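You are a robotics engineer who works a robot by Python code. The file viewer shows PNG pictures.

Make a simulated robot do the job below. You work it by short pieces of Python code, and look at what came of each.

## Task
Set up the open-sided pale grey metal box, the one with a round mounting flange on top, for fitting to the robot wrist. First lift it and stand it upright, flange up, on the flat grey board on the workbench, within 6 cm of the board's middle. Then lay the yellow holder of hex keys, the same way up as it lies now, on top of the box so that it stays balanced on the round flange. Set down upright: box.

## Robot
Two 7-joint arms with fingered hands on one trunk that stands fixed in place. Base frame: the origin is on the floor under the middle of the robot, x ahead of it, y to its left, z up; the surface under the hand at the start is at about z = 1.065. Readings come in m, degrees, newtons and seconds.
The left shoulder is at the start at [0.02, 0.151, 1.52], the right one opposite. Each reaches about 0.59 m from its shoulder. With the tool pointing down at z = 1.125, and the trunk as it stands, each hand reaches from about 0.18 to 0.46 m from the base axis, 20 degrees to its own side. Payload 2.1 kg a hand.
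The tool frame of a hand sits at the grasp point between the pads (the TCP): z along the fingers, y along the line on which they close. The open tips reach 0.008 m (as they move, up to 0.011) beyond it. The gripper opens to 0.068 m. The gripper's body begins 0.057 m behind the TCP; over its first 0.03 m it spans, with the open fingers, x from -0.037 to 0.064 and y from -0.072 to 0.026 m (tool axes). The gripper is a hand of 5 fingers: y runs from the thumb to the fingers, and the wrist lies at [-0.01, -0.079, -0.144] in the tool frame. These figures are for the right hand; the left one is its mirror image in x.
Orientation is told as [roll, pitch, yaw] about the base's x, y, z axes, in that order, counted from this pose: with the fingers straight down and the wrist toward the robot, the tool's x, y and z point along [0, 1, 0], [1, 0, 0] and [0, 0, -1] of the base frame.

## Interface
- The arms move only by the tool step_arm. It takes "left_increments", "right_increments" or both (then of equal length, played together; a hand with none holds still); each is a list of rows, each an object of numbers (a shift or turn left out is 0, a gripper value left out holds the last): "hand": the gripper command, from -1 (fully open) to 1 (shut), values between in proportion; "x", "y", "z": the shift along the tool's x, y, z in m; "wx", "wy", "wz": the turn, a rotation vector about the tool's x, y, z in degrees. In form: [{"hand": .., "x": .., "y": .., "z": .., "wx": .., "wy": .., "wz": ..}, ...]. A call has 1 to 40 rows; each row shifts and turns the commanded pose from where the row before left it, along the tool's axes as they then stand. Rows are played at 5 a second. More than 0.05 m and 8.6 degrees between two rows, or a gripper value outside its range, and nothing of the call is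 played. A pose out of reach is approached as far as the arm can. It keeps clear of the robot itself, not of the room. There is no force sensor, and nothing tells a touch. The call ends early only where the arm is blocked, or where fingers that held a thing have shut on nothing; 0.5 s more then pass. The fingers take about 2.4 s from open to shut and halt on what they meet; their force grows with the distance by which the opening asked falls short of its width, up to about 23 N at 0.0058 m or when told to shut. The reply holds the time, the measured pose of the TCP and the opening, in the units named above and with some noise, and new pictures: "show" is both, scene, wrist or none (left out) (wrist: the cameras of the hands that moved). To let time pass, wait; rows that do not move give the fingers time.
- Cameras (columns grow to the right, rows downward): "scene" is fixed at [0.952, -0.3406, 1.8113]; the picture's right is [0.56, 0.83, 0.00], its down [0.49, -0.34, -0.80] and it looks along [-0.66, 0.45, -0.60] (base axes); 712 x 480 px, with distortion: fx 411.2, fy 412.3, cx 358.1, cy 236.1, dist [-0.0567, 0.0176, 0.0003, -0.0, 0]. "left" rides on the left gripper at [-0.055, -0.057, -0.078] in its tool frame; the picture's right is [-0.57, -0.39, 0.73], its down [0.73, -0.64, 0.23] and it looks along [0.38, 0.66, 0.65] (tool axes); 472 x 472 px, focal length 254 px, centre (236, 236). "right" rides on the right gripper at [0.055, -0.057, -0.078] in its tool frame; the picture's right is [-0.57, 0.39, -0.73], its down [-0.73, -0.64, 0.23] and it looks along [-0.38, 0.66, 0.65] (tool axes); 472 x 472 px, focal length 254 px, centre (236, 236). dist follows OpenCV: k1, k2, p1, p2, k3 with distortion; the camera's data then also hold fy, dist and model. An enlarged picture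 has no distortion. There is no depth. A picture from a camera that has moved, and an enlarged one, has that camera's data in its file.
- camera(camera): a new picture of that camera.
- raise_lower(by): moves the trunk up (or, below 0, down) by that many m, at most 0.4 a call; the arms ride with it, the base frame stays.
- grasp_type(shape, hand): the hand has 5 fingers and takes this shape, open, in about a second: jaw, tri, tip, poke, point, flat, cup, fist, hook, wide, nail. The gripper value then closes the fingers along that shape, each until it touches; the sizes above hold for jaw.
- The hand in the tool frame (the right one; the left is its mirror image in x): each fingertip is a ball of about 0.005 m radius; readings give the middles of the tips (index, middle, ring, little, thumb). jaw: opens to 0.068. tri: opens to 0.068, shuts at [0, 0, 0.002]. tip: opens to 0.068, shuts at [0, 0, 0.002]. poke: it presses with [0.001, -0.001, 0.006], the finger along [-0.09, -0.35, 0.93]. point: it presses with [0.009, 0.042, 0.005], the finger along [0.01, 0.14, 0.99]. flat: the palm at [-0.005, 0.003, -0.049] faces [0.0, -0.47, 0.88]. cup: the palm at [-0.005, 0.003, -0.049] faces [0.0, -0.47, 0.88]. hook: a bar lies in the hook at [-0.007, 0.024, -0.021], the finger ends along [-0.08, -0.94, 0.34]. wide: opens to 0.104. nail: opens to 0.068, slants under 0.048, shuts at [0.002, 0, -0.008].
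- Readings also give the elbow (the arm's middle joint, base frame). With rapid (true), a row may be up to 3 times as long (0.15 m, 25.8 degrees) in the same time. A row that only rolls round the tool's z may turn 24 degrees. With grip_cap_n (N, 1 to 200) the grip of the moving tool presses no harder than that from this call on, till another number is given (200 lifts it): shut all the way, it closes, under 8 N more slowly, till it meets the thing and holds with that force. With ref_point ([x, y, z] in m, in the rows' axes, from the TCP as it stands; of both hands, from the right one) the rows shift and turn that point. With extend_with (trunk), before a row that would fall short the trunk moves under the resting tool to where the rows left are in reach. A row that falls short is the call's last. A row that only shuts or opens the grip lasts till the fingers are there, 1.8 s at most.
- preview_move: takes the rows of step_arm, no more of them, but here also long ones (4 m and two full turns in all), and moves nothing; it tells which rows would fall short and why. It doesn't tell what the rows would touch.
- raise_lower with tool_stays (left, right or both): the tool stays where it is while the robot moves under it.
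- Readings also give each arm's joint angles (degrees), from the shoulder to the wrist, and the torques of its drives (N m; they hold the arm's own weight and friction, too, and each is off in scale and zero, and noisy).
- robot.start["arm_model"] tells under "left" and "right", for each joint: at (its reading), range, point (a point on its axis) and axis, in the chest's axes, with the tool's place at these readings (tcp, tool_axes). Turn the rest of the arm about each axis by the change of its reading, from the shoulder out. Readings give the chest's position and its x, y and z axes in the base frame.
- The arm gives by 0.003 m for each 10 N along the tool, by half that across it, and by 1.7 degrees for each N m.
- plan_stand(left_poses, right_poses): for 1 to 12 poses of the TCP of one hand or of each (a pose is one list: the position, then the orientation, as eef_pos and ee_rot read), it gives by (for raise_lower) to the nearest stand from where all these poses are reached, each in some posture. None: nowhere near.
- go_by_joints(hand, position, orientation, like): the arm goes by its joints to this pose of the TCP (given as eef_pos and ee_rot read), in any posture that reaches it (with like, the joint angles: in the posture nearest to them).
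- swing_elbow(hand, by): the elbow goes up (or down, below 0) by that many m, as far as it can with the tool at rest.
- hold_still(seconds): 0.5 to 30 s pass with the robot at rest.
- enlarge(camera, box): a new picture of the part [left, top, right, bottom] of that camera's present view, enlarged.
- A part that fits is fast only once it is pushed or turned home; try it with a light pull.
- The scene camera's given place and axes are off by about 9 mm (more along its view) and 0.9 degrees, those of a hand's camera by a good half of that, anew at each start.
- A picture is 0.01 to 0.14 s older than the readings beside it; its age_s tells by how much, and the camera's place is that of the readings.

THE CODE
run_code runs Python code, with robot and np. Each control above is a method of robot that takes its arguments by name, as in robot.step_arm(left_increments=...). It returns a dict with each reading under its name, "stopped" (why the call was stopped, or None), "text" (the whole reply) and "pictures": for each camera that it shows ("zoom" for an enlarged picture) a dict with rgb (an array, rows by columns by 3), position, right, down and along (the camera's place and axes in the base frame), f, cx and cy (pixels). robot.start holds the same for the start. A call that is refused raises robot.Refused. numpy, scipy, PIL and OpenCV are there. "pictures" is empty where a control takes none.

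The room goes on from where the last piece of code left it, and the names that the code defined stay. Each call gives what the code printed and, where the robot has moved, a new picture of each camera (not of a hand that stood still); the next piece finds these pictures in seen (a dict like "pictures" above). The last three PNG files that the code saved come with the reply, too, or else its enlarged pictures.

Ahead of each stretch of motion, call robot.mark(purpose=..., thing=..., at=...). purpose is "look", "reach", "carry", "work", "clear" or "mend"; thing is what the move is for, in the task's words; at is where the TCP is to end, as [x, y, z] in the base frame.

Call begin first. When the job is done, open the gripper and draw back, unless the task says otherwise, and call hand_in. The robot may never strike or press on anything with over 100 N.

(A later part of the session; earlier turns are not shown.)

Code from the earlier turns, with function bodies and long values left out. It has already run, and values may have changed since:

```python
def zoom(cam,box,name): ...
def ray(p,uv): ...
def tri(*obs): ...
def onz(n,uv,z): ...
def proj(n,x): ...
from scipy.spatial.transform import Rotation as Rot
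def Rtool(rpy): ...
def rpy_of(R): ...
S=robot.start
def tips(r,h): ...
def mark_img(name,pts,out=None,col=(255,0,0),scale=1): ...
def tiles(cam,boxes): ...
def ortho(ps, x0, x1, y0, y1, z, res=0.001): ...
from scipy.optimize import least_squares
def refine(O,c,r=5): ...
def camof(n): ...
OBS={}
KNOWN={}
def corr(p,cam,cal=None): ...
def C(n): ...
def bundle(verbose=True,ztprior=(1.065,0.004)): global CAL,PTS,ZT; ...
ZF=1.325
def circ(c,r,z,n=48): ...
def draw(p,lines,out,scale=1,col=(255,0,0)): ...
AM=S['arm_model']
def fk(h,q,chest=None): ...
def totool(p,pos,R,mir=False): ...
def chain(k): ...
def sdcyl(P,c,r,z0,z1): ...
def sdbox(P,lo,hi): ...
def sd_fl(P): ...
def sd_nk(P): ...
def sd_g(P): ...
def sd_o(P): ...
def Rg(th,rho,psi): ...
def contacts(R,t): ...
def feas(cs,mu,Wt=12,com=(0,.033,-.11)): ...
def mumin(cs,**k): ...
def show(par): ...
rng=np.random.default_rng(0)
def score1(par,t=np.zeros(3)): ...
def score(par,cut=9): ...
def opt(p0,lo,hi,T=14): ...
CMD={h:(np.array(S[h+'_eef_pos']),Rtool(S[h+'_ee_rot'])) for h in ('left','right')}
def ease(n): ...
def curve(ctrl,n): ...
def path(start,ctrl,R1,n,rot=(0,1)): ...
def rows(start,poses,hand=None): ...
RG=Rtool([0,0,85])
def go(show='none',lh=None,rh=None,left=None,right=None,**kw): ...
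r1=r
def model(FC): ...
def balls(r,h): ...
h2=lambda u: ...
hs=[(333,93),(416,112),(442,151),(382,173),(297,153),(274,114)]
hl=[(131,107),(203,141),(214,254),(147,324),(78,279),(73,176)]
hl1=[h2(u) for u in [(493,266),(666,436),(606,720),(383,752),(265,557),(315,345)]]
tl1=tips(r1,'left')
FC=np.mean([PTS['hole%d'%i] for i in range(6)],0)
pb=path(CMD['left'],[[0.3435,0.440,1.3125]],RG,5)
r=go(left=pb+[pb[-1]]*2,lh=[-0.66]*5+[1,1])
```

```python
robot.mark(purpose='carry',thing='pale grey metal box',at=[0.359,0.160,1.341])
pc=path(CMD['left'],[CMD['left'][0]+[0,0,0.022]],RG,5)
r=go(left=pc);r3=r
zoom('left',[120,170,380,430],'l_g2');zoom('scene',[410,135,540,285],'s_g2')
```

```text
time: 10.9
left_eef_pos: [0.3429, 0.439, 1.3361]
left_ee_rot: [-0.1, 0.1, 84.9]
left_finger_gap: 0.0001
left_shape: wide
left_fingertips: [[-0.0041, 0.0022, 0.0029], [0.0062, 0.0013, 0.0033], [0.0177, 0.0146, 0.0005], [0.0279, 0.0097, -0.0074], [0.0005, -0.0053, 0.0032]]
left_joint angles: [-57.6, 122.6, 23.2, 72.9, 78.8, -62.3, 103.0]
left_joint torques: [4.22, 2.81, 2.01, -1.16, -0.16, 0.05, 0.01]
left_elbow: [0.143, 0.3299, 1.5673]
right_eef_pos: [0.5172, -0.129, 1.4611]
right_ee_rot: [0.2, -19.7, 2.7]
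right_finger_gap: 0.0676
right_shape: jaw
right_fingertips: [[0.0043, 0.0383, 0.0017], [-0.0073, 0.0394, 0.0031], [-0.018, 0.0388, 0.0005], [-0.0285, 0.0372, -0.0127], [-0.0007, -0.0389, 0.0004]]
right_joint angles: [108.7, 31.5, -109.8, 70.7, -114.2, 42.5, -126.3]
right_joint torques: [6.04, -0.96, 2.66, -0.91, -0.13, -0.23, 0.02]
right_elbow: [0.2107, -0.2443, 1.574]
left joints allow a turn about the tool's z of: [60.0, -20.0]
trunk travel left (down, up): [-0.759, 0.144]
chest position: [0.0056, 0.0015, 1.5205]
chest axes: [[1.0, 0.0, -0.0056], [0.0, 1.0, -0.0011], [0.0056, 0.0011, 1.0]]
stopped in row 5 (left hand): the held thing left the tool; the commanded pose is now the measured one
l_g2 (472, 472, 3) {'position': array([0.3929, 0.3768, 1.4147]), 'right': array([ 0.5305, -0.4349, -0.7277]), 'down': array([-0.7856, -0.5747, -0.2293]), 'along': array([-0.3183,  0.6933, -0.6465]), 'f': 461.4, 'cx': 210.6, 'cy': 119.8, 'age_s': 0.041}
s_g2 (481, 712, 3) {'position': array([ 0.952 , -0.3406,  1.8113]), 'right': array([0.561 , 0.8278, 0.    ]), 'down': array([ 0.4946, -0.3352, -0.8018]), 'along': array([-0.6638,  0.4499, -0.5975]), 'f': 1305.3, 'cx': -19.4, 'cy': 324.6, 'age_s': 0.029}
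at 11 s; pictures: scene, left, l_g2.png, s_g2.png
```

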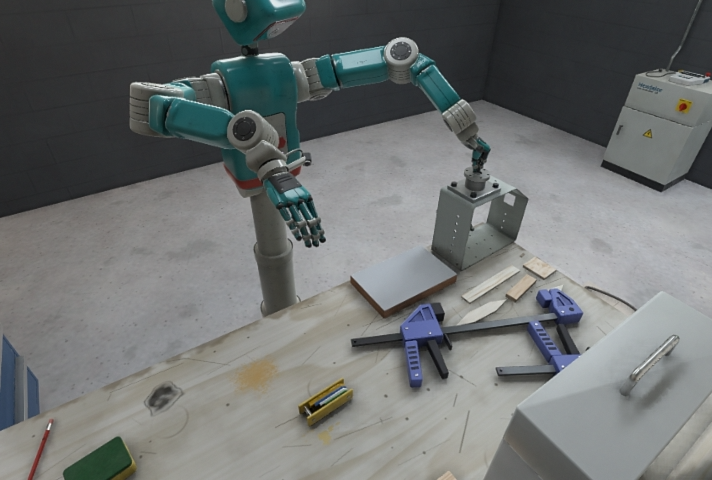

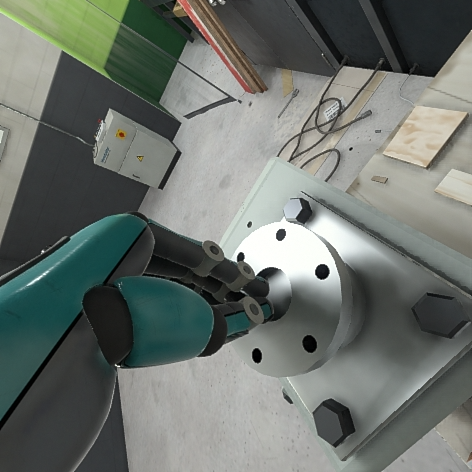

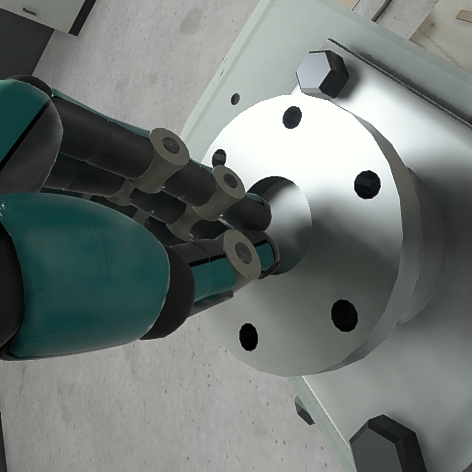

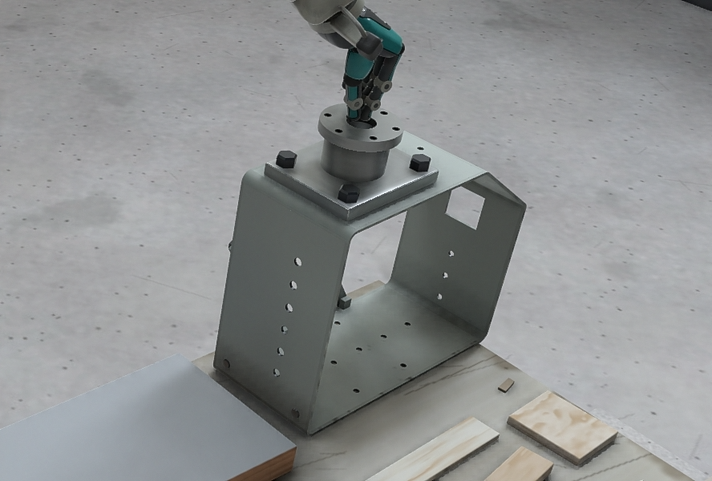

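```python
CMD['left']=(np.array(r3['left_eef_pos']),Rtool(r3['left_ee_rot']))
zoom('scene',[440,155,510,215],'s_fl3');zoom('scene',[425,170,535,280],'s_box3')
def ik(h,p,R,q0,dz=0,elb=None,w=1e-5):
    ch=(np.array(S['chest position'])+[0.003,0,dz],np.array(S['chest axes']).T);rg=np.array(AM[h]['range'])
    def f(q):
        a,Ra,pts=fk(h,q,ch);e=[a-p,Rot.from_matrix(Ra.T@R).as_rotvec()*.2,(q-q0)*w]
        if elb is not None: e.append((pts[3]-elb)*.02)
        return np.concatenate(e)
    s=least_squares(f,np.clip(q0,rg[:,0]+.1,rg[:,1]-.1),bounds=(rg[:,0],rg[:,1]))
    return s.x,np.linalg.norm(s.fun[:6]),fk(h,s.x,ch)[2]
RU=np.array([[0,-1,0],[.882,0,-.471],[.471,0,.882]]).T;RU=Rot.from_matrix(RU).as_matrix()
print(rpy_of(RU))
np.set_printoptions(precision=3,suppress=True,linewidth=160)
for nm,p in (('pre',[0.21,0.47,1.285]),('in',[0.345,0.475,1.305]),('dest',[0.355,0.195,1.335]),('out',[0.22,0.25,1.31])):
    seenq=[]
    for i in range(25):
        rg=np.array(AM['left']['range']);q,e,pts=ik('left',np.array(p),RU,rng.uniform(rg[:,0],rg[:,1]),-.15)
        if e<.001: seenq.append((q,pts[3]))
    print(nm)
    for q,el in sorted(seenq,key=lambda a:a[1][2])[::2]: print('  ',q.round(0),el)
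```

```text
s_fl3 (481, 712, 3) {'position': array([ 0.952 , -0.3406,  1.8113]), 'right': array([0.561 , 0.8278, 0.    ]), 'down': array([ 0.4946, -0.3352, -0.8018]), 'along': array([-0.6638,  0.4499, -0.5975]), 'f': 3268.9, 'cx': -579.8, 'cy': 649.0, 'age_s': 0.029}
s_box3 (481, 712, 3) {'position': array([ 0.952 , -0.3406,  1.8113]), 'right': array([0.561 , 0.8278, 0.    ]), 'down': array([ 0.4946, -0.3352, -0.8018]), 'along': array([-0.6638,  0.4499, -0.5975]), 'f': 1782.6, 'cx': -177.1, 'cy': 289.2, 'age_s': 0.029}
[180.      28.1028   0.    ]
pre
   [ 21.  22.  95.  78. -87.  94. -79.] [0.091 0.258 1.191]
   [ 155.  147. -123.   78.  -23.   56. -106.] [-0.036  0.289  1.21 ]
   [-28.  35.  55.  78. 164. -55.  70.] [-0.042  0.294  1.217]
   [  43.   27.  112.   78.   66. -115.   97.] [0.141 0.272 1.229]
   [  43.   27.  112.   78.   66. -115.   97.] [0.141 0.272 1.229]
   [ -47.   48.   42.   78.   22.   56. -135.] [-0.062  0.325  1.266]
   [ -55.   54.   37.   78. -142.  -61.   36.] [-0.06   0.338  1.289]
   [  45.   98. -114.   78.   88.   95. -161.] [0.012 0.372 1.368]
   [  -1.   97.  -76.   78.  -85. -101.   19.] [0.029 0.372 1.373]
   [ -13.   98.  -66.   78.  -82. -103.   19.] [0.035 0.372 1.374]
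in
   [  20.   36.   48.   56.  -57.   57. -100.] [0.096 0.295 1.221]
   [ 33.  29.  66.  56. -84.  70. -95.] [0.129 0.278 1.225]
   [ 39.  27.  76.  56. -97.  77. -95.] [0.145 0.273 1.233]
   [ 45.  26.  83.  56.  74. -82.  84.] [0.155 0.27  1.241]
   [   6.   52.   19.   56.   -4.   46. -123.] [0.06  0.329 1.246]
   [   4.   55.   13.   56.    6.   46. -128.] [0.056 0.335 1.254]
   [  68.   29.  115.   56. -148.  100. -110.] [0.186 0.279 1.294]
   [  72.   78. -121.   56.  -91.  -72.   25.] [0.083 0.361 1.338]
dest
   [ -3.   6.   6. 127.  16.  -9. 172.] [0.037 0.177 1.153]
   [  -3.    6.    6.  127. -164.    9.   -8.] [0.037 0.177 1.153]
   [  -3.    8.    5.  127.    1.   -9. -172.] [0.036 0.185 1.154]
   [  -4.   12.    3.  127.  -20.  -10. -149.] [0.035 0.198 1.156]
   [  -4.   17.   -0.  127.  -41.  -12. -125.] [0.035 0.214 1.161]
   [ -2.  31.  -9. 127. -63. -25. -95.] [0.04  0.262 1.181]
   [ 17.  60. -43. 127. 114.  56. 107.] [0.078 0.332 1.258]
   [ 42.  67. -72. 127. -63. -68. -66.] [0.101 0.344 1.296]
   [  68.   67. -102.  127.  -60.  -78.  -61.] [0.12  0.344 1.325]
   [  76.   67. -111.  127.  -59.  -81.  -59.] [0.126 0.343 1.335]
   [ 104.   55. -147.  127.  -51.  -96.  -48.] [0.161 0.323 1.384]
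out
   [-22. -23.  49. 142. -73.  48. -83.] [-0.039  0.084  1.171]
   [ -36.   -7.   36.  142.  -53.   27. -100.] [-0.09   0.139  1.183]
   [ -43.    3.   30.  142.  -28.   19. -124.] [-0.109  0.175  1.197]
   [ -48.   12.   26.  142.    8.   17. -159.] [-0.118  0.207  1.212]
   [ -49.   15.   25.  142.   21.   18. -172.] [-0.12   0.219  1.218]
   [  43.   95. -111.  142.  -93.  -90.  -48.] [0.019 0.372 1.362]
   [170.  84. 120. 142.  88.  95. 132.] [0.036 0.372 1.368]
   [145.  82. 144. 142.  89. 100. 132.] [0.05  0.37  1.373]
at 11 s; pictures: s_fl3.png, s_box3.png
```

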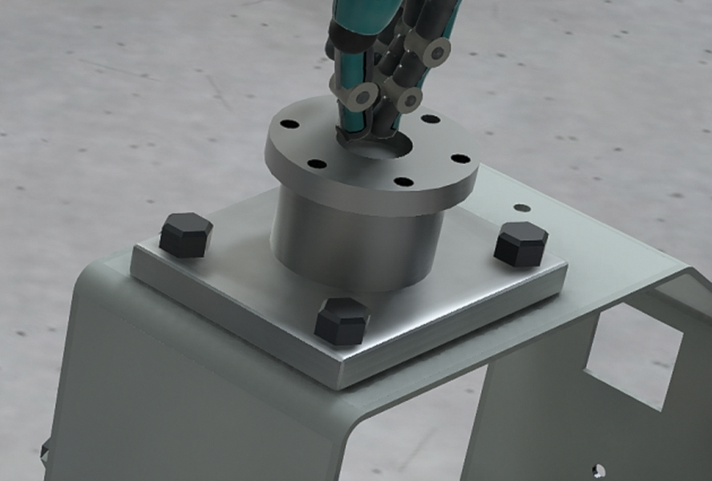

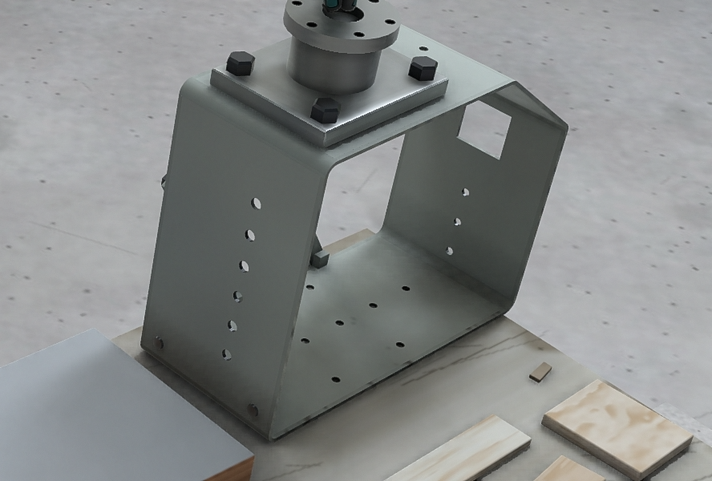

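```python
np.set_printoptions(precision=4,suppress=True,linewidth=160)
bot=[onz(C('s_box3'),u,ZT+.001) for u in [(141,348),(274,441),(506,315)]];print('bottom',bot)
bl=[onz(C('s_fl3'),u,1.2935) for u in [(187,223),(344,309),(523,232)]];print('bolts',bl)
FC2=(bl[0]+bl[2])/2;FC2[2]=1.3255;yawb=np.degrees(np.arctan2(*(bl[2]-bl[1])[[1,0]]))-90;print(FC2,yawb,np.degrees(np.arctan2(*(bot[2]-bot[1])[[1,0]]))-90,(onz(C('s_fl3'),(289,124),1.3255)+onz(C('s_fl3'),(460,159),1.3255))/2)
def onplane(p,uv,x0,n):
    o,d=ray(p,uv);return o+d*((x0-o)@n)/(d@n)
Rb=Rot.from_euler('z',yawb,degrees=True).as_matrix()
print('front face outline in box frame')
for u in [(274,441),(326,175),(336,162),(513,81),(568,126),(514,304),(506,315)]: print(u,(onplane(C('s_box3'),u,bot[1],Rb[:,0])-FC2)@Rb)
print((bot[0]-FC2)@Rb)
print('straps (first view)')
for u in [(250,274),(268,370),(366,229),(351,306),(305,211),(443,223)]: print(u,onplane(C('l_box'),u,np.array([0.279,0,0]),np.array([1,0,0.]))-FC)
q=np.array(r3['left_joint angles']);print(fk('left',q)[0])
```

```text
bottom [array([0.2902, 0.3754, 1.0643]), array([0.4077, 0.383 , 1.0643]), array([0.3997, 0.6155, 1.0643])]
bolts [array([0.3149, 0.3964, 1.2935]), array([0.3812, 0.3992, 1.2935]), array([0.3777, 0.4851, 1.2935])]
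[0.3463 0.4407 1.3255] 2.339733750433737 1.9716300940629736 [0.3474 0.4398 1.3255]
front face outline in box frame
(274, 441) [ 0.059  -0.0602 -0.2612]
(326, 175) [ 0.059  -0.0657 -0.0583]
(336, 162) [ 0.059  -0.059  -0.0521]
(513, 81) [ 0.059   0.1007 -0.0517]
(568, 126) [ 0.059   0.1809 -0.1113]
(514, 304) [ 0.059   0.1815 -0.2565]
(506, 315) [ 0.059   0.1752 -0.2634]
[-0.0587 -0.063  -0.2612]
straps (first view)
(250, 274) [-0.061  -0.0168 -0.0613]
(268, 370) [-0.061   0.1175 -0.2628]
(366, 229) [-0.061  -0.0565 -0.1313]
(351, 306) [-0.061   0.0288 -0.2636]
(305, 211) [-0.061  -0.0652 -0.046 ]
(443, 223) [-0.061  -0.0681 -0.2353]
[0.3376 0.4398 1.3381]
at 11 s; pictures: none, as the robot has not moved
```

```python
DZ=-0.18
ppre=np.array([0.20,0.505,1.29-DZ])
qp,e,pts=ik('left',ppre,RU,np.array([5,25,80,78,110,-80,95.]));print(qp.round(0),e,pts[3],pts[5])
q0=np.array(r3['left_joint angles'])
N=26;s=np.arange(1,N+1)/N;s=.55*s+.45*ease(N)
f0=fk('left',q0);f1=fk('left',qp)
tp=[]
for u in s:
    p,R,pts=fk('left',q0+(qp-q0)*u)
    p=p+(1-u)*(CMD['left'][0]-f0[0])+u*(ppre-f1[0]);tp.append((p,R))
    print(round(u,2),p,rpy_of(R).round(0),'wrist',pts[5],'elbow',pts[3])
tp[-1]=(ppre,RU)
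rw=rows(CMD['left'],tp);print([round(np.linalg.norm([r['wx'],r['wy'],r['wz']]),1) for r in rw])
later=[(np.array(p)-[0,0,DZ],RU) for p in ([.34,.503,1.29],[.34,.49,1.305],[.34,.49,1.36],[.35,.35,1.36],[.35,.21,1.36],[.35,.21,1.33],[.35,.225,1.315],[.24,.26,1.30],[.2,.4,1.32])]
print(robot.preview_move(left_increments=rows(CMD['left'],tp+later))['text'])
```

```text
[  5.  34.  83.  70. 112. -79. 101.] 7.160630189141989e-07 [0.0418 0.2946 1.3548] [0.0624 0.4952 1.3804]
0.02 [0.343  0.4399 1.3413] [-3.  2. 87.] wrist [0.3172 0.3677 1.4892] elbow [0.1331 0.3347 1.5688]
0.05 [0.3432 0.441  1.3473] [-5.  4. 89.] wrist [0.313  0.3745 1.4972] elbow [0.1259 0.3392 1.5682]
0.08 [0.3432 0.4421 1.3542] [-9.  7. 91.] wrist [0.3077 0.3822 1.506 ] elbow [0.1178 0.3438 1.567 ]
0.11 [0.3432 0.4434 1.3621] [-12.  11.  93.] wrist [0.3012 0.3908 1.5151] elbow [0.1088 0.3485 1.5651]
0.15 [0.343  0.4449 1.3709] [-16.  15.  94.] wrist [0.2933 0.4002 1.5243] elbow [0.0992 0.3532 1.5621]
0.18 [0.3424 0.4465 1.3806] [-19.  19.  96.] wrist [0.2837 0.4103 1.5333] elbow [0.089  0.3577 1.558 ]
0.22 [0.3414 0.4485 1.3912] [-24.  24.  96.] wrist [0.2726 0.4209 1.5416] elbow [0.0785 0.3618 1.5527]
0.27 [0.3397 0.4508 1.4024] [-28.  29.  97.] wrist [0.2598 0.432  1.5489] elbow [0.0679 0.3653 1.5459]
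0.31 [0.3371 0.4535 1.4142] [-34.  34.  96.] wrist [0.2455 0.4433 1.5548] elbow [0.0574 0.3682 1.5378]
0.36 [0.3336 0.4566 1.4263] [-40.  40.  95.] wrist [0.2298 0.4546 1.5587] elbow [0.0475 0.3702 1.5282]
0.4 [0.3289 0.4601 1.4383] [-47.  45.  92.] wrist [0.213  0.4657 1.5604] elbow [0.0383 0.3712 1.5173]
0.45 [0.3229 0.4642 1.45  ] [-55.  50.  88.] wrist [0.1954 0.4762 1.5595] elbow [0.0301 0.3712 1.5052]
0.5 [0.3157 0.4685 1.4609] [-66.  55.  81.] wrist [0.1775 0.4859 1.5559] elbow [0.0231 0.37   1.4923]
0.55 [0.3072 0.4732 1.4707] [-78.  59.  72.] wrist [0.1598 0.4945 1.5495] elbow [0.0176 0.3678 1.4786]
0.6 [0.2978 0.478  1.479 ] [-93.  61.  61.] wrist [0.1427 0.5018 1.5405] elbow [0.0136 0.3644 1.4646]
0.64 [0.2875 0.4827 1.4857] [-109.   61.   48.] wrist [0.1267 0.5077 1.529 ] elbow [0.0111 0.3601 1.4505]
0.69 [0.2767 0.4873 1.4904] [-124.   60.   36.] wrist [0.1122 0.512  1.5155] elbow [0.0102 0.3548 1.4367]
0.73 [0.2657 0.4915 1.4932] [-137.   57.   26.] wrist [0.0994 0.5147 1.5004] elbow [0.0106 0.3488 1.4235]
0.78 [0.2549 0.4953 1.4942] [-147.   54.   18.] wrist [0.0884 0.5158 1.4842] elbow [0.0122 0.3422 1.411 ]
0.82 [0.2444 0.4985 1.4935] [-155.   50.   13.] wrist [0.0795 0.5155 1.4675] elbow [0.0149 0.3352 1.3996]
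0.85 [0.2346 0.501  1.4914] [-162.   46.    8.] wrist [0.0725 0.5139 1.4508] elbow [0.0183 0.3279 1.3892]
0.89 [0.2257 0.5029 1.4881] [-167.   42.    5.] wrist [0.0673 0.5112 1.4345] elbow [0.0222 0.3207 1.38  ]
0.92 [0.2178 0.5042 1.484 ] [-171.   38.    3.] wrist [0.0636 0.5077 1.419 ] elbow [0.0264 0.3135 1.3721]
0.95 [0.2108 0.5049 1.4794] [-175.   34.    2.] wrist [0.0612 0.5037 1.4047] elbow [0.0307 0.3067 1.3652]
0.98 [0.2049 0.5051 1.4747] [-178.   31.    1.] wrist [0.0599 0.4995 1.3918] elbow [0.0349 0.3004 1.3595]
1.0 [0.2   0.505 1.47 ] [180.  28.   0.] wrist [0.0594 0.4952 1.3804] elbow [0.0388 0.2946 1.3548]
[np.float64(3.7), np.float64(4.3), np.float64(4.8), np.float64(5.3), np.float64(5.8), np.float64(6.3), np.float64(6.7), np.float64(7.0), np.float64(7.3), np.float64(7.6), np.float64(7.8), np.float64(7.9), np.float64(8.0), np.float64(8.0), np.float64(7.9), np.float64(7.7), np.float64(7.5), np.float64(7.2), np.float64(6.9), np.float64(6.5), np.float64(6.1), np.float64(5.6), np.float64(5.1), np.float64(4.6), np.float64(4.1), np.float64(3.5)]
left hand would fall short: row 35 (row 35: joint 1, 7 at its end (1 is at the shoulder); short by 0.081 m and 0.0 degrees; another posture of the arm reaches the last pose; with extend_with the robot looks for a place from which the rows are in reach)
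left fingertips at the last pose, as now bent (base frame): [[0.204, 0.405, 1.501], [0.204, 0.394, 1.501], [0.213, 0.383, 1.492], [0.206, 0.373, 1.487], [0.198, 0.401, 1.504]]
at 11 s; pictures: scene
```

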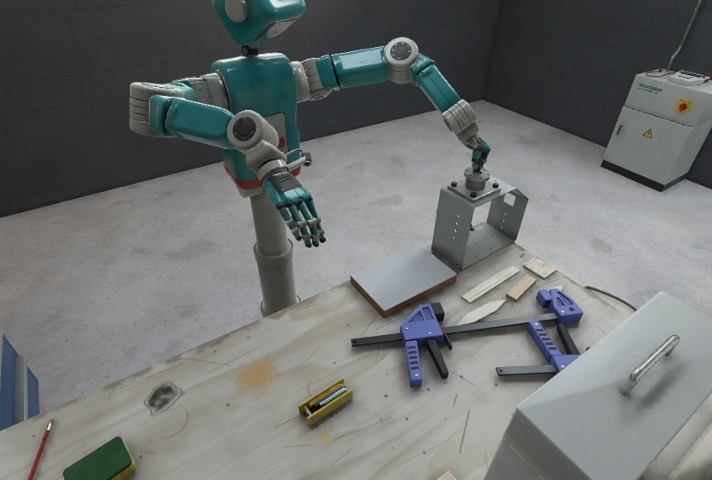

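```python
robot.mark(purpose='mend',thing='pale grey metal box',at=[0.20,0.505,1.47])
r=go(left=tp,lh=[1]*4+[-1]*(N-4))
r=robot.grasp_type(shape='cup',hand='left');r4=r;print(r['text'])
print(tips(r,'left')-r['left_eef_pos'])
u=proj(corr(S['pictures']['scene'],'scene'),np.array(r['left_eef_pos'])-[0.02,0,.04]);print(u)
zoom('scene',[int(u[0]-40),int(u[1]-30),int(u[0]+40),int(u[1]+30)],'s_cup');mark_img(C('s_cup'),tips(r,'left'),'s_cup')
```

```text
time: 17.2
left_eef_pos: [0.2004, 0.5059, 1.4677]
left_ee_rot: [-180.0, 28.1, 0.4]
left_finger_gap: 0.1037
left_shape: wide
left_fingertips: [[-0.0037, 0.0554, -0.0093], [0.007, 0.0572, -0.0096], [0.0175, 0.0567, -0.0121], [0.0307, 0.0523, -0.0249], [-0.0009, -0.056, -0.0117]]
left_joint angles: [-1.0, 34.6, 78.6, 70.8, 120.1, -73.6, 98.6]
left_joint torques: [1.15, 5.75, 0.27, 1.72, 0.23, 0.08, -0.02]
left_elbow: [0.0222, 0.2963, 1.3519]
right_eef_pos: [0.5187, -0.1278, 1.46]
right_ee_rot: [0.2, -19.8, 2.8]
right_finger_gap: 0.0676
right_shape: jaw
right_fingertips: [[0.0043, 0.0383, 0.0017], [-0.0073, 0.0394, 0.0031], [-0.018, 0.0388, 0.0005], [-0.0285, 0.0372, -0.0127], [-0.0007, -0.0389, 0.0004]]
right_joint angles: [108.6, 31.1, -109.7, 69.8, -113.7, 42.3, -127.0]
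right_joint torques: [6.32, -0.55, 2.38, -1.01, -0.17, -0.14, 0.06]
right_elbow: [0.2124, -0.2416, 1.5721]
left joints allow a turn about the tool's z of: [140.0, -30.0]
trunk travel left (down, up): [-0.759, 0.144]
chest position: [0.0055, 0.0014, 1.5197]
chest axes: [[1.0, 0.0, -0.0048], [0.0, 1.0, -0.0013], [0.0048, 0.0013, 1.0]]
time: 18.1
left_eef_pos: [0.2005, 0.5059, 1.4677]
left_ee_rot: [-180.0, 28.1, 0.4]
left_finger_gap: 0.0572
left_shape: cup
left_fingertips: [[-0.0111, 0.065, -0.0186], [0.0062, 0.0708, -0.0142], [0.0251, 0.0662, -0.0173], [0.0404, 0.0499, -0.0249], [-0.0398, 0.0225, -0.0209]]
left_joint angles: [-1.0, 34.6, 78.6, 70.7, 120.1, -73.6, 98.6]
left_joint torques: [0.56, 5.09, 0.52, 2.05, 0.24, 0.03, 0.04]
left_elbow: [0.0222, 0.2963, 1.3519]
right_eef_pos: [0.5187, -0.1278, 1.46]
right_ee_rot: [0.2, -19.8, 2.8]
right_finger_gap: 0.0676
right_shape: jaw
right_fingertips: [[0.0043, 0.0383, 0.0017], [-0.0073, 0.0394, 0.0031], [-0.018, 0.0388, 0.0005], [-0.0285, 0.0372, -0.0127], [-0.0007, -0.0389, 0.0004]]
right_joint angles: [108.6, 31.1, -109.7, 69.8, -113.7, 42.3, -127.0]
right_joint torques: [6.34, -0.39, 2.4, -0.71, -0.24, -0.14, 0.06]
right_elbow: [0.2124, -0.2416, 1.5721]
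trunk travel left (down, up): [-0.759, 0.144]
chest position: [0.0056, 0.0015, 1.5197]
chest axes: [[1.0, 0.0, -0.0049], [0.0, 1.0, -0.0014], [0.0049, 0.0014, 1.0]]
[[ 0.0485  0.0114 -0.047 ]
 [ 0.0558 -0.0058 -0.0459]
 [ 0.0504 -0.0247 -0.0464]
 [ 0.0326 -0.0402 -0.0455]
 [ 0.0097  0.0399 -0.029 ]]
[456.4679 108.2295]
s_cup (481, 712, 3) {'position': array([ 0.952 , -0.3406,  1.8113]), 'right': array([0.561 , 0.8278, 0.    ]), 'down': array([ 0.4946, -0.3352, -0.8018]), 'along': array([-0.6638,  0.4499, -0.5975]), 'f': 3205.7, 'cx': -415.9, 'cy': 1247.1, 'age_s': 0.049}
at 18 s; pictures: scene, left, s_cup.png
```

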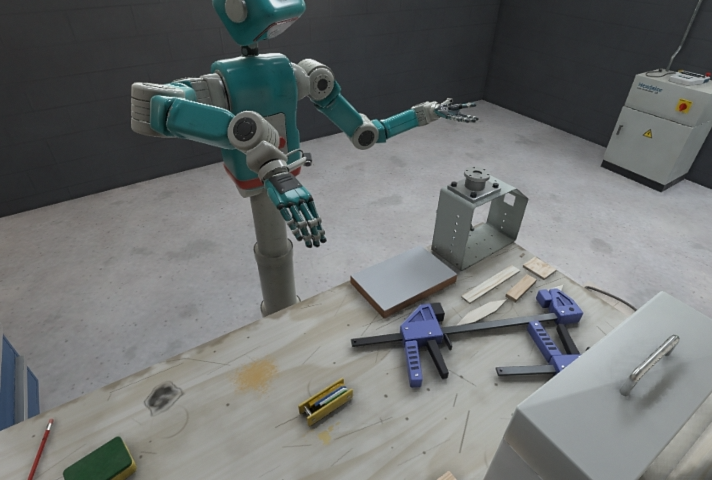

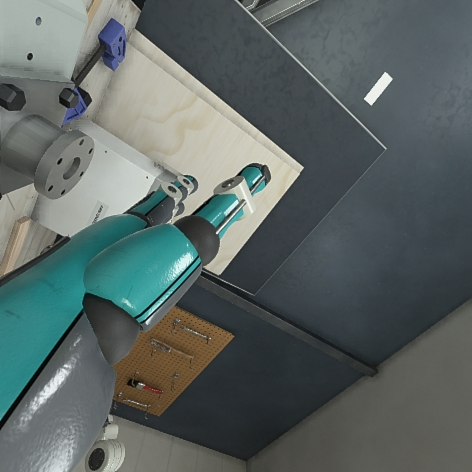

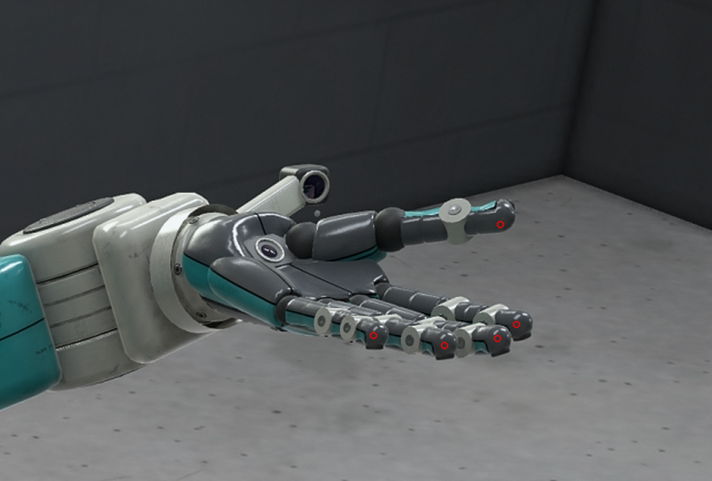

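```python
zoom('left',[0,0,472,472],'l_cup')
robot.mark(purpose='mend',thing='pale grey metal box',at=[0.20,0.506,1.288])
r=robot.raise_lower(by=DZ);r5=r;print(r['text'])
for h in ('left','right'): CMD[h]=(np.array(r[h+'_eef_pos']),Rtool(r[h+'_ee_rot']))
zoom('scene',[405,135,505,205],'s_cup2');zoom('left',[0,0,260,260],'l_open')
```

```text
l_cup (472, 472, 3) {'position': array([0.1136, 0.5609, 1.4262]), 'right': array([-0.0009,  0.5665,  0.8241]), 'down': array([-0.4533, -0.7349,  0.5046]), 'along': array([ 0.8914, -0.3731,  0.2574]), 'f': 254.2, 'cx': 236.0, 'cy': 236.0, 'age_s': 0.027}
time: 20.8
left_eef_pos: [0.2007, 0.5052, 1.2894]
left_ee_rot: [-179.9, 28.1, 0.4]
left_finger_gap: 0.058
left_shape: cup
left_fingertips: [[-0.0131, 0.0658, -0.019], [0.0061, 0.0719, -0.0153], [0.0246, 0.0658, -0.0178], [0.0425, 0.0509, -0.0264], [-0.0351, 0.0274, -0.0233]]
left_joint angles: [1.8, 34.3, 80.7, 71.1, 117.2, -75.6, 100.0]
left_joint torques: [0.51, 4.83, 0.54, 2.07, 0.27, 0.04, 0.0]
left_elbow: [0.0295, 0.2941, 1.1729]
right_eef_pos: [0.5177, -0.1283, 1.2806]
right_ee_rot: [0.2, -19.8, 2.8]
right_finger_gap: 0.0676
right_shape: jaw
right_fingertips: [[0.0043, 0.0383, 0.0017], [-0.0073, 0.0394, 0.0031], [-0.018, 0.0388, 0.0005], [-0.0285, 0.0372, -0.0127], [-0.0007, -0.0389, 0.0004]]
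right_joint angles: [101.9, 33.5, -95.2, 71.8, -121.0, 49.6, -130.6]
right_joint torques: [6.08, -0.14, 2.71, -0.54, -0.31, -0.11, 0.05]
right_elbow: [0.2154, -0.2478, 1.375]
trunk travel left (down, up): [-0.579, 0.324]
chest position: [0.0087, 0.0014, 1.3388]
chest axes: [[0.9998, 0.0, -0.0205], [0.0, 1.0, -0.0014], [0.0205, 0.0014, 0.9998]]
s_cup2 (481, 712, 3) {'position': array([ 0.952 , -0.3406,  1.8113]), 'right': array([0.561 , 0.8278, 0.    ]), 'down': array([ 0.4946, -0.3352, -0.8018]), 'along': array([-0.6638,  0.4499, -0.5975]), 'f': 2789.5, 'cx': -306.7, 'cy': 691.5, 'age_s': 0.033}
l_open (472, 472, 3) {'position': array([0.114 , 0.5599, 1.2476]), 'right': array([-0.0021,  0.5651,  0.8249]), 'down': array([-0.4541, -0.7355,  0.5028]), 'along': array([ 0.8909, -0.3736,  0.2582]), 'f': 461.4, 'cx': 428.4, 'cy': 428.4, 'age_s': 0.045}
at 21 s; pictures: scene, right, left, l_cup.png, s_cup2.png, l_open.png
```

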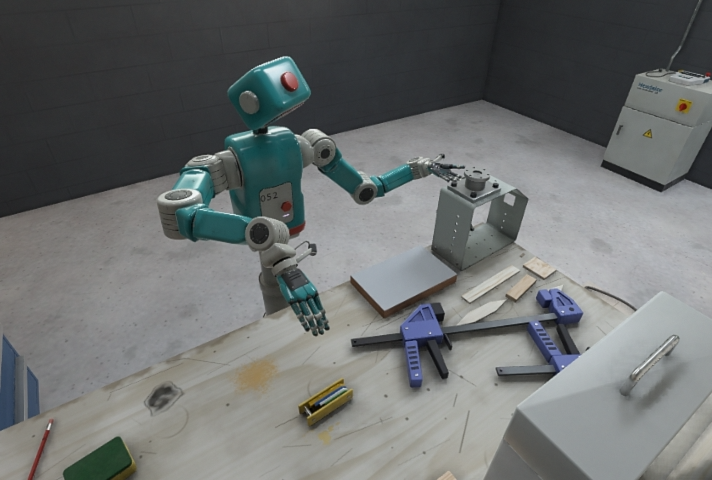

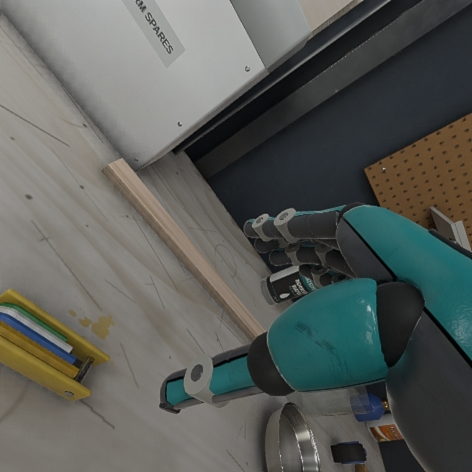

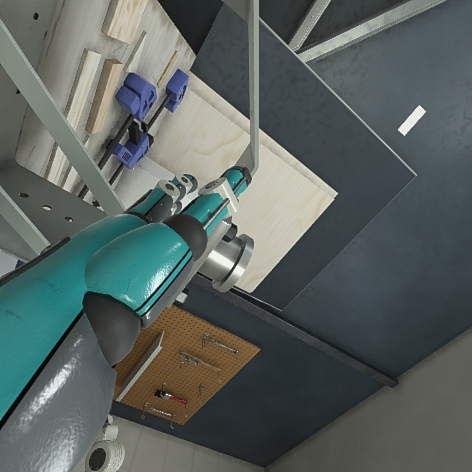

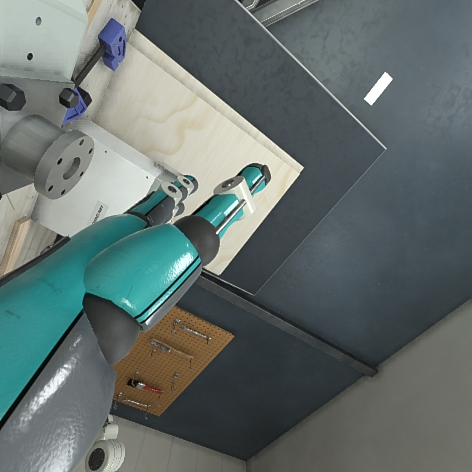

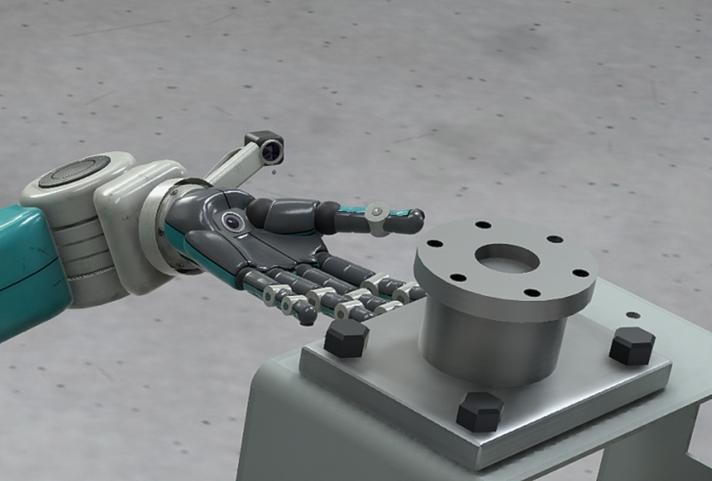

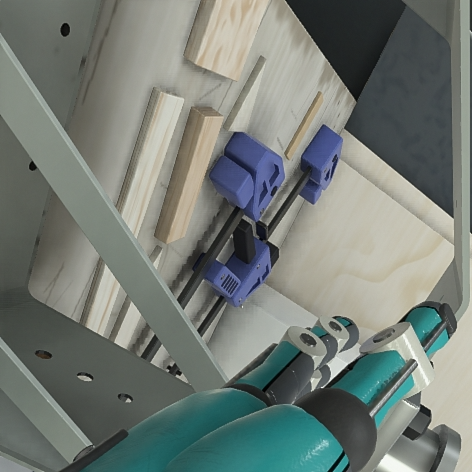

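```python
zoom('left',[0,0,472,472],'l_full5')
FC2=np.array([0.3468,0.4403,1.3255]);yawb=2.3;Rb=Rot.from_euler('z',yawb,degrees=True).as_matrix()
for u in [(0,37),(115,210),(227,381),(0,114),(195,390)]: print('strap',u,(onplane(C('l_open'),u,FC2-Rb[:,0]*.062,Rb[:,0])-FC2)@Rb)
for u in [(259,168),(255,165),(259,20),(205,262)]: print('edge',u,(onplane(C('l_full5'),u,FC2-Rb[:,0]*.059,Rb[:,0])-FC2)@Rb)
p5=np.array(r5['left_eef_pos']);p4=np.array(r4['left_eef_pos'])
print(tips(r5,'left')-p5)
def rel(n,p): q=C(n);q['position']=q['position']-p;return q
a,b,c=rel('s_cup',p4),rel('s_cup2',p5),rel('l_full5',p5)
print('palm eye',tri((a,(270,251)),(b,(233,221))))
print('cmc',tri((a,(303,240)),(b,(264,213)),(c,(114,325))))
print('mcp',tri((b,(329,217)),(c,(193,241))))
print('lens',tri((a,(315,187)),(b,(272,152))))
print('little mcp',tri((a,(288,309)),(b,(245,277))))
zoom('scene',[412,145,472,185],'s_cup3')
```

```text
l_full5 (472, 472, 3) {'position': array([0.114 , 0.5599, 1.2476]), 'right': array([-0.0021,  0.5651,  0.8249]), 'down': array([-0.4541, -0.7355,  0.5028]), 'along': array([ 0.8909, -0.3736,  0.2582]), 'f': 254.2, 'cx': 236.0, 'cy': 236.0, 'age_s': 0.045}
strap (0, 37) [-0.062   0.0899 -0.2038]
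strap (115, 210) [-0.062   0.0639 -0.1635]
strap (227, 381) [-0.062   0.0283 -0.1095]
strap (0, 114) [-0.062   0.0704 -0.2002]
strap (195, 390) [-0.062   0.0175 -0.1184]
edge (259, 168) [-0.059   0.1047 -0.0492]
edge (255, 165) [-0.059   0.1048 -0.0525]
edge (259, 20) [-0.059   0.165  -0.0944]
edge (205, 262) [-0.059   0.0211 -0.04  ]
[[ 0.049   0.0135 -0.0477]
 [ 0.0563 -0.0057 -0.0474]
 [ 0.0498 -0.0242 -0.0467]
 [ 0.0327 -0.0422 -0.0473]
 [ 0.013   0.0352 -0.0334]]
palm eye (array([-0.045 , -0.0138, -0.0453]), [0.0, 0.0])
cmc (array([-0.0394, -0.0014, -0.0423]), [0.0018, 0.0003, 0.0016])
mcp (array([-0.0149,  0.0166, -0.0366]), [0.0026, 0.0026])
lens (array([-0.089 ,  0.0506, -0.0461]), [0.0001, 0.0001])
little mcp (array([-0.0101, -0.0375, -0.0507]), [0.0002, 0.0002])
s_cup3 (481, 712, 3) {'position': array([ 0.952 , -0.3406,  1.8113]), 'right': array([0.561 , 0.8278, 0.    ]), 'down': array([ 0.4946, -0.3352, -0.8018]), 'along': array([-0.6638,  0.4499, -0.5975]), 'f': 4824.4, 'cx': -634.1, 'cy': 1077.0, 'age_s': 0.033}
at 21 s; pictures: l_full5.png, s_cup3.png
```

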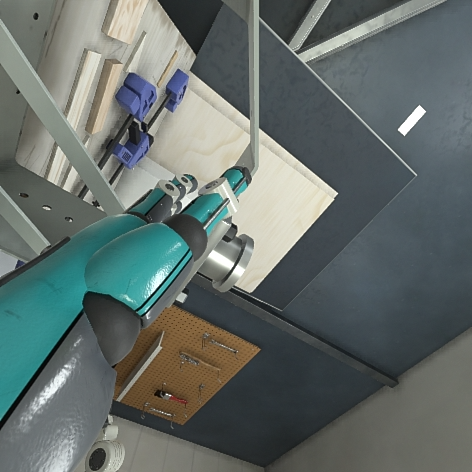

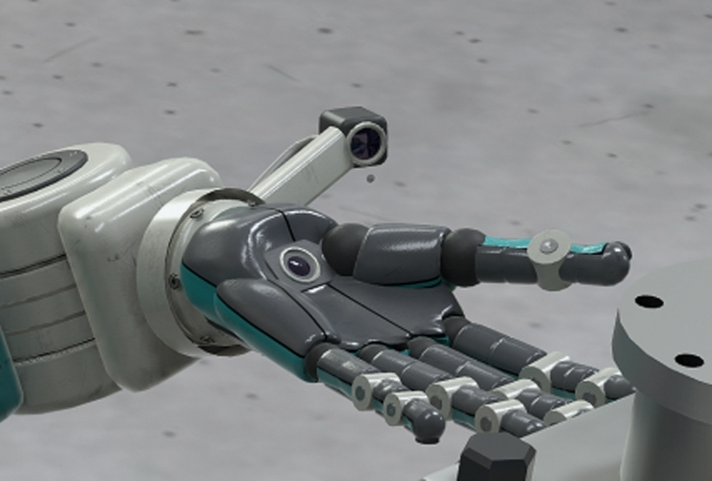

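```python
def seg(a,b,r0,r1,n=6): return [(np.array(a)*(1-s)+np.array(b)*s,r0*(1-s)+r1*s) for s in np.linspace(0,1,n)]
H=seg((-.039,-.001,-.042),(-.018,.015,-.0375),.008,.009)+seg((-.015,.017,-.037),(.013,.035,-.0334),.0075,.0055)
for m,t in (((-.01,-.0375,-.0507),(.0327,-.0422,-.0473)),((-.006,-.022,-.055),(.0498,-.0242,-.0467)),((-.005,-.006,-.058),(.0563,-.0057,-.0474)),((-.007,.009,-.056),(.049,.0135,-.0477))): H+=seg(m,t,.007,.005)
H+=seg((-.018,-.03,-.055),(-.055,-.019,-.060),.010,.016)+seg((-.015,.004,-.06),(-.055,-.004,-.058),.010,.017)
ax=np.array([.909,0,.416]);up=np.array([-.416,0,.909]);wr=np.array([-.1375,-.01,-.09])
H+=[(wr+ax*s+rr*(np.cos(a)*up+np.sin(a)*np.array([0,1,0])),.003) for a in np.arange(12)*np.pi/6 for s,rr in ((.072,.024),(.05,.034),(0,.036))]+[(np.array([-.094,.054,-.045]),.014)]
HP=np.array([h[0] for h in H])@RU;HR=np.array([h[1] for h in H])   # tool frame
def sdseg2(P,a,b):
    a=np.array(a);b=np.array(b);t=np.clip((P-a)@(b-a)/((b-a)@(b-a)),0,1);return np.linalg.norm(P-a-t[:,None]*(b-a),axis=1)
def clear(p,R,F,Rb):
    P=(HP@R.T+p-F)@Rb
    def ex(d2,x0,x1): dx=np.maximum(np.maximum(x0-P[:,0],P[:,0]-x1),0);return (np.where(dx>0,np.hypot(np.maximum(d2,0),dx),d2)-HR).min()
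    return np.array([ex(sdseg2(P[:,1:],(-.06,-.053),(.101,-.053))-.0016,-.059,.059),ex(sdseg2(P[:,1:],(.101,-.053),(.18,-.112))-.0016,-.059,.059),ex(sdseg2(P[:,1:],(-.0155,-.055),(.118,-.26))-.007,-.066,-.056)])
n=np.array([.09,-.14,1]);n/=np.linalg.norm(n);v=np.cross(n,[0,0,1])
RT=Rot.from_euler('z',-4,degrees=True).as_matrix()@Rot.from_rotvec(v/np.linalg.norm(v)*np.arccos(n[2])).as_matrix()@RU
SP=np.array([.022,-.009,-.0358])@RU   # support point in the tool frame
COM=FC2+Rb@[-.001,.042,-.0546]
pin=COM-RT@SP;print(pin,rpy_of(RT),clear(pin,RT,FC2,Rb))
off=np.array([0,.009,-.011])
pi=path(CMD['left'],[pin+off+[-.08,.003,0],pin+off+[-.012,0,0],pin+off,pin+[0,.002,-.003]],RT,11,(0,.4))
for p,R in pi: print(p,clear(p,R,FC2,Rb))
BC=np.array([0.354,0.2188,1.0895]);FD=np.array([BC[0]+.0005,BC[1]-.0575,1.3255+BC[2]-ZT]);Rd=Rb.T
pdst=FD+Rd@(pin-FC2);print(FD,pdst)
later=[(pin+[0,0,.06],RT),(pdst+[0,.14,.035],RT),(pdst+[0,0,.035],Rd@RT),(pdst,Rd@RT),(pdst+off,Rd@RT),(pdst+off+[-.05,.012,-.008],Rd@RT),(pdst+off+[-.11,.035,-.02],Rot.from_euler('z',-15,degrees=True).as_matrix()@Rd@RT)]
print(robot.preview_move(left_increments=rows(CMD['left'],pi+later))['text'])
```

```text
[0.3201 0.4977 1.303 ] [171.3889  22.7277  -7.7054] [-0.001   0.0086  0.0046]
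[0.2033 0.5055 1.2896] [0.0325 0.0419 0.0328]
[0.2107 0.5062 1.29  ] [0.0258 0.0369 0.0277]
[0.2225 0.5072 1.2907] [0.0186 0.0319 0.0228]
[0.2377 0.5081 1.2913] [0.0134 0.0254 0.0115]
[0.2551 0.5085 1.2918] [0.012  0.0111 0.0087]
[0.2732 0.5082 1.292 ] [0.01   0.0078 0.0083]
[0.2906 0.5075 1.292 ] [0.01   0.0087 0.0074]
[0.3058 0.5069 1.292 ] [0.01   0.0094 0.0067]
[0.3174 0.5059 1.2929] [0.0091 0.0096 0.0061]
[0.32   0.5014 1.2981] [0.0039 0.0083 0.005 ]
[0.3201 0.4997 1.3   ] [0.002  0.0083 0.0047]
[0.3545 0.1613 1.3517] [0.3301 0.2197 1.3293]
every row is in reach
left fingertips at the last pose, as now bent (base frame): [[0.27, 0.251, 1.254], [0.27, 0.231, 1.257], [0.257, 0.216, 1.26], [0.234, 0.207, 1.261], [0.245, 0.286, 1.262]]
at 21 s; pictures: scene
```

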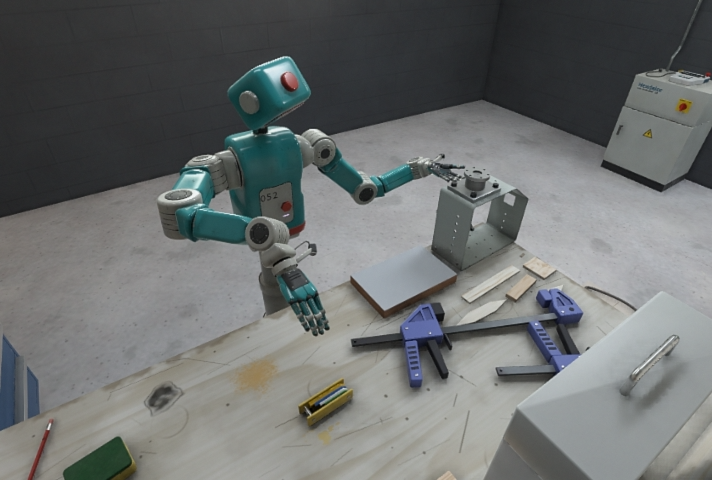

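```python
robot.mark(purpose='reach',thing='pale grey metal box',at=[float(v) for v in pin])
p1=path(CMD['left'],[[0.243,0.5085,1.2915]],RT,5)
r=go(left=p1);r6=r
def boxlines(F,Rb):
    o=[(-.066,-.262),(-.066,-.052),(.101,-.052),(.181,-.111),(.181,-.262),(-.066,-.262)]
    return [[F+Rb@np.array([x,y,z]) for y,z in o] for x in (-.059,.059)]+[[F+Rb@c for c in circ((0,0),.033,0)]]
zoom('scene',[405,140,540,280],'s6');draw(C('s6'),boxlines(FC2,Rb),'s6',2)
zoom('left',[0,0,472,472],'l6');draw(C('l6'),boxlines(FC2,Rb),'l6',2)
```

```text
time: 22.1
left_eef_pos: [0.2428, 0.5089, 1.2914]
left_ee_rot: [171.3, 22.9, -8.1]
left_finger_gap: 0.058
left_shape: cup
left_fingertips: [[-0.0131, 0.0658, -0.019], [0.0061, 0.0719, -0.0153], [0.0246, 0.0658, -0.0178], [0.0425, 0.0509, -0.0264], [-0.0351, 0.0274, -0.0233]]
left_joint angles: [10.8, 35.5, 72.9, 64.5, 118.3, -72.7, 102.2]
left_joint torques: [1.18, 4.83, 0.2, 2.21, 0.18, 0.08, 0.06]
left_elbow: [0.0579, 0.2941, 1.1811]
right_eef_pos: [0.5177, -0.1284, 1.2801]
right_ee_rot: [0.2, -19.8, 2.8]
right_finger_gap: 0.0676
right_shape: jaw
right_fingertips: [[0.0043, 0.0383, 0.0017], [-0.0073, 0.0394, 0.0031], [-0.018, 0.0388, 0.0005], [-0.0285, 0.0372, -0.0127], [-0.0007, -0.0389, 0.0004]]
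right_joint angles: [101.8, 33.6, -95.2, 72.0, -121.2, 49.6, -130.4]
right_joint torques: [6.43, 0.12, 2.5, -0.57, -0.19, -0.16, 0.06]
right_elbow: [0.2155, -0.2496, 1.3717]
left joints allow a turn about the tool's z of: [140.0, -20.0]
trunk travel left (down, up): [-0.579, 0.324]
chest position: [0.009, 0.0013, 1.3391]
chest axes: [[0.9998, 0.0, -0.0206], [0.0, 1.0, -0.0013], [0.0206, 0.0013, 0.9998]]
s6 (481, 712, 3) {'position': array([ 0.952 , -0.3406,  1.8113]), 'right': array([0.561 , 0.8278, 0.    ]), 'down': array([ 0.4946, -0.3352, -0.8018]), 'along': array([-0.6638,  0.4499, -0.5975]), 'f': 1399.0, 'cx': -37.6, 'cy': 330.5, 'age_s': 0.038}
l6 (472, 472, 3) {'position': array([0.1629, 0.562 , 1.2345]), 'right': array([-0.0157,  0.6788,  0.7342]), 'down': array([-0.5512, -0.6185,  0.56  ]), 'along': array([ 0.8343, -0.3959,  0.3839]), 'f': 254.2, 'cx': 236.0, 'cy': 236.0, 'age_s': 0.049}
at 22 s; pictures: scene, left, s6.png, l6.png
```

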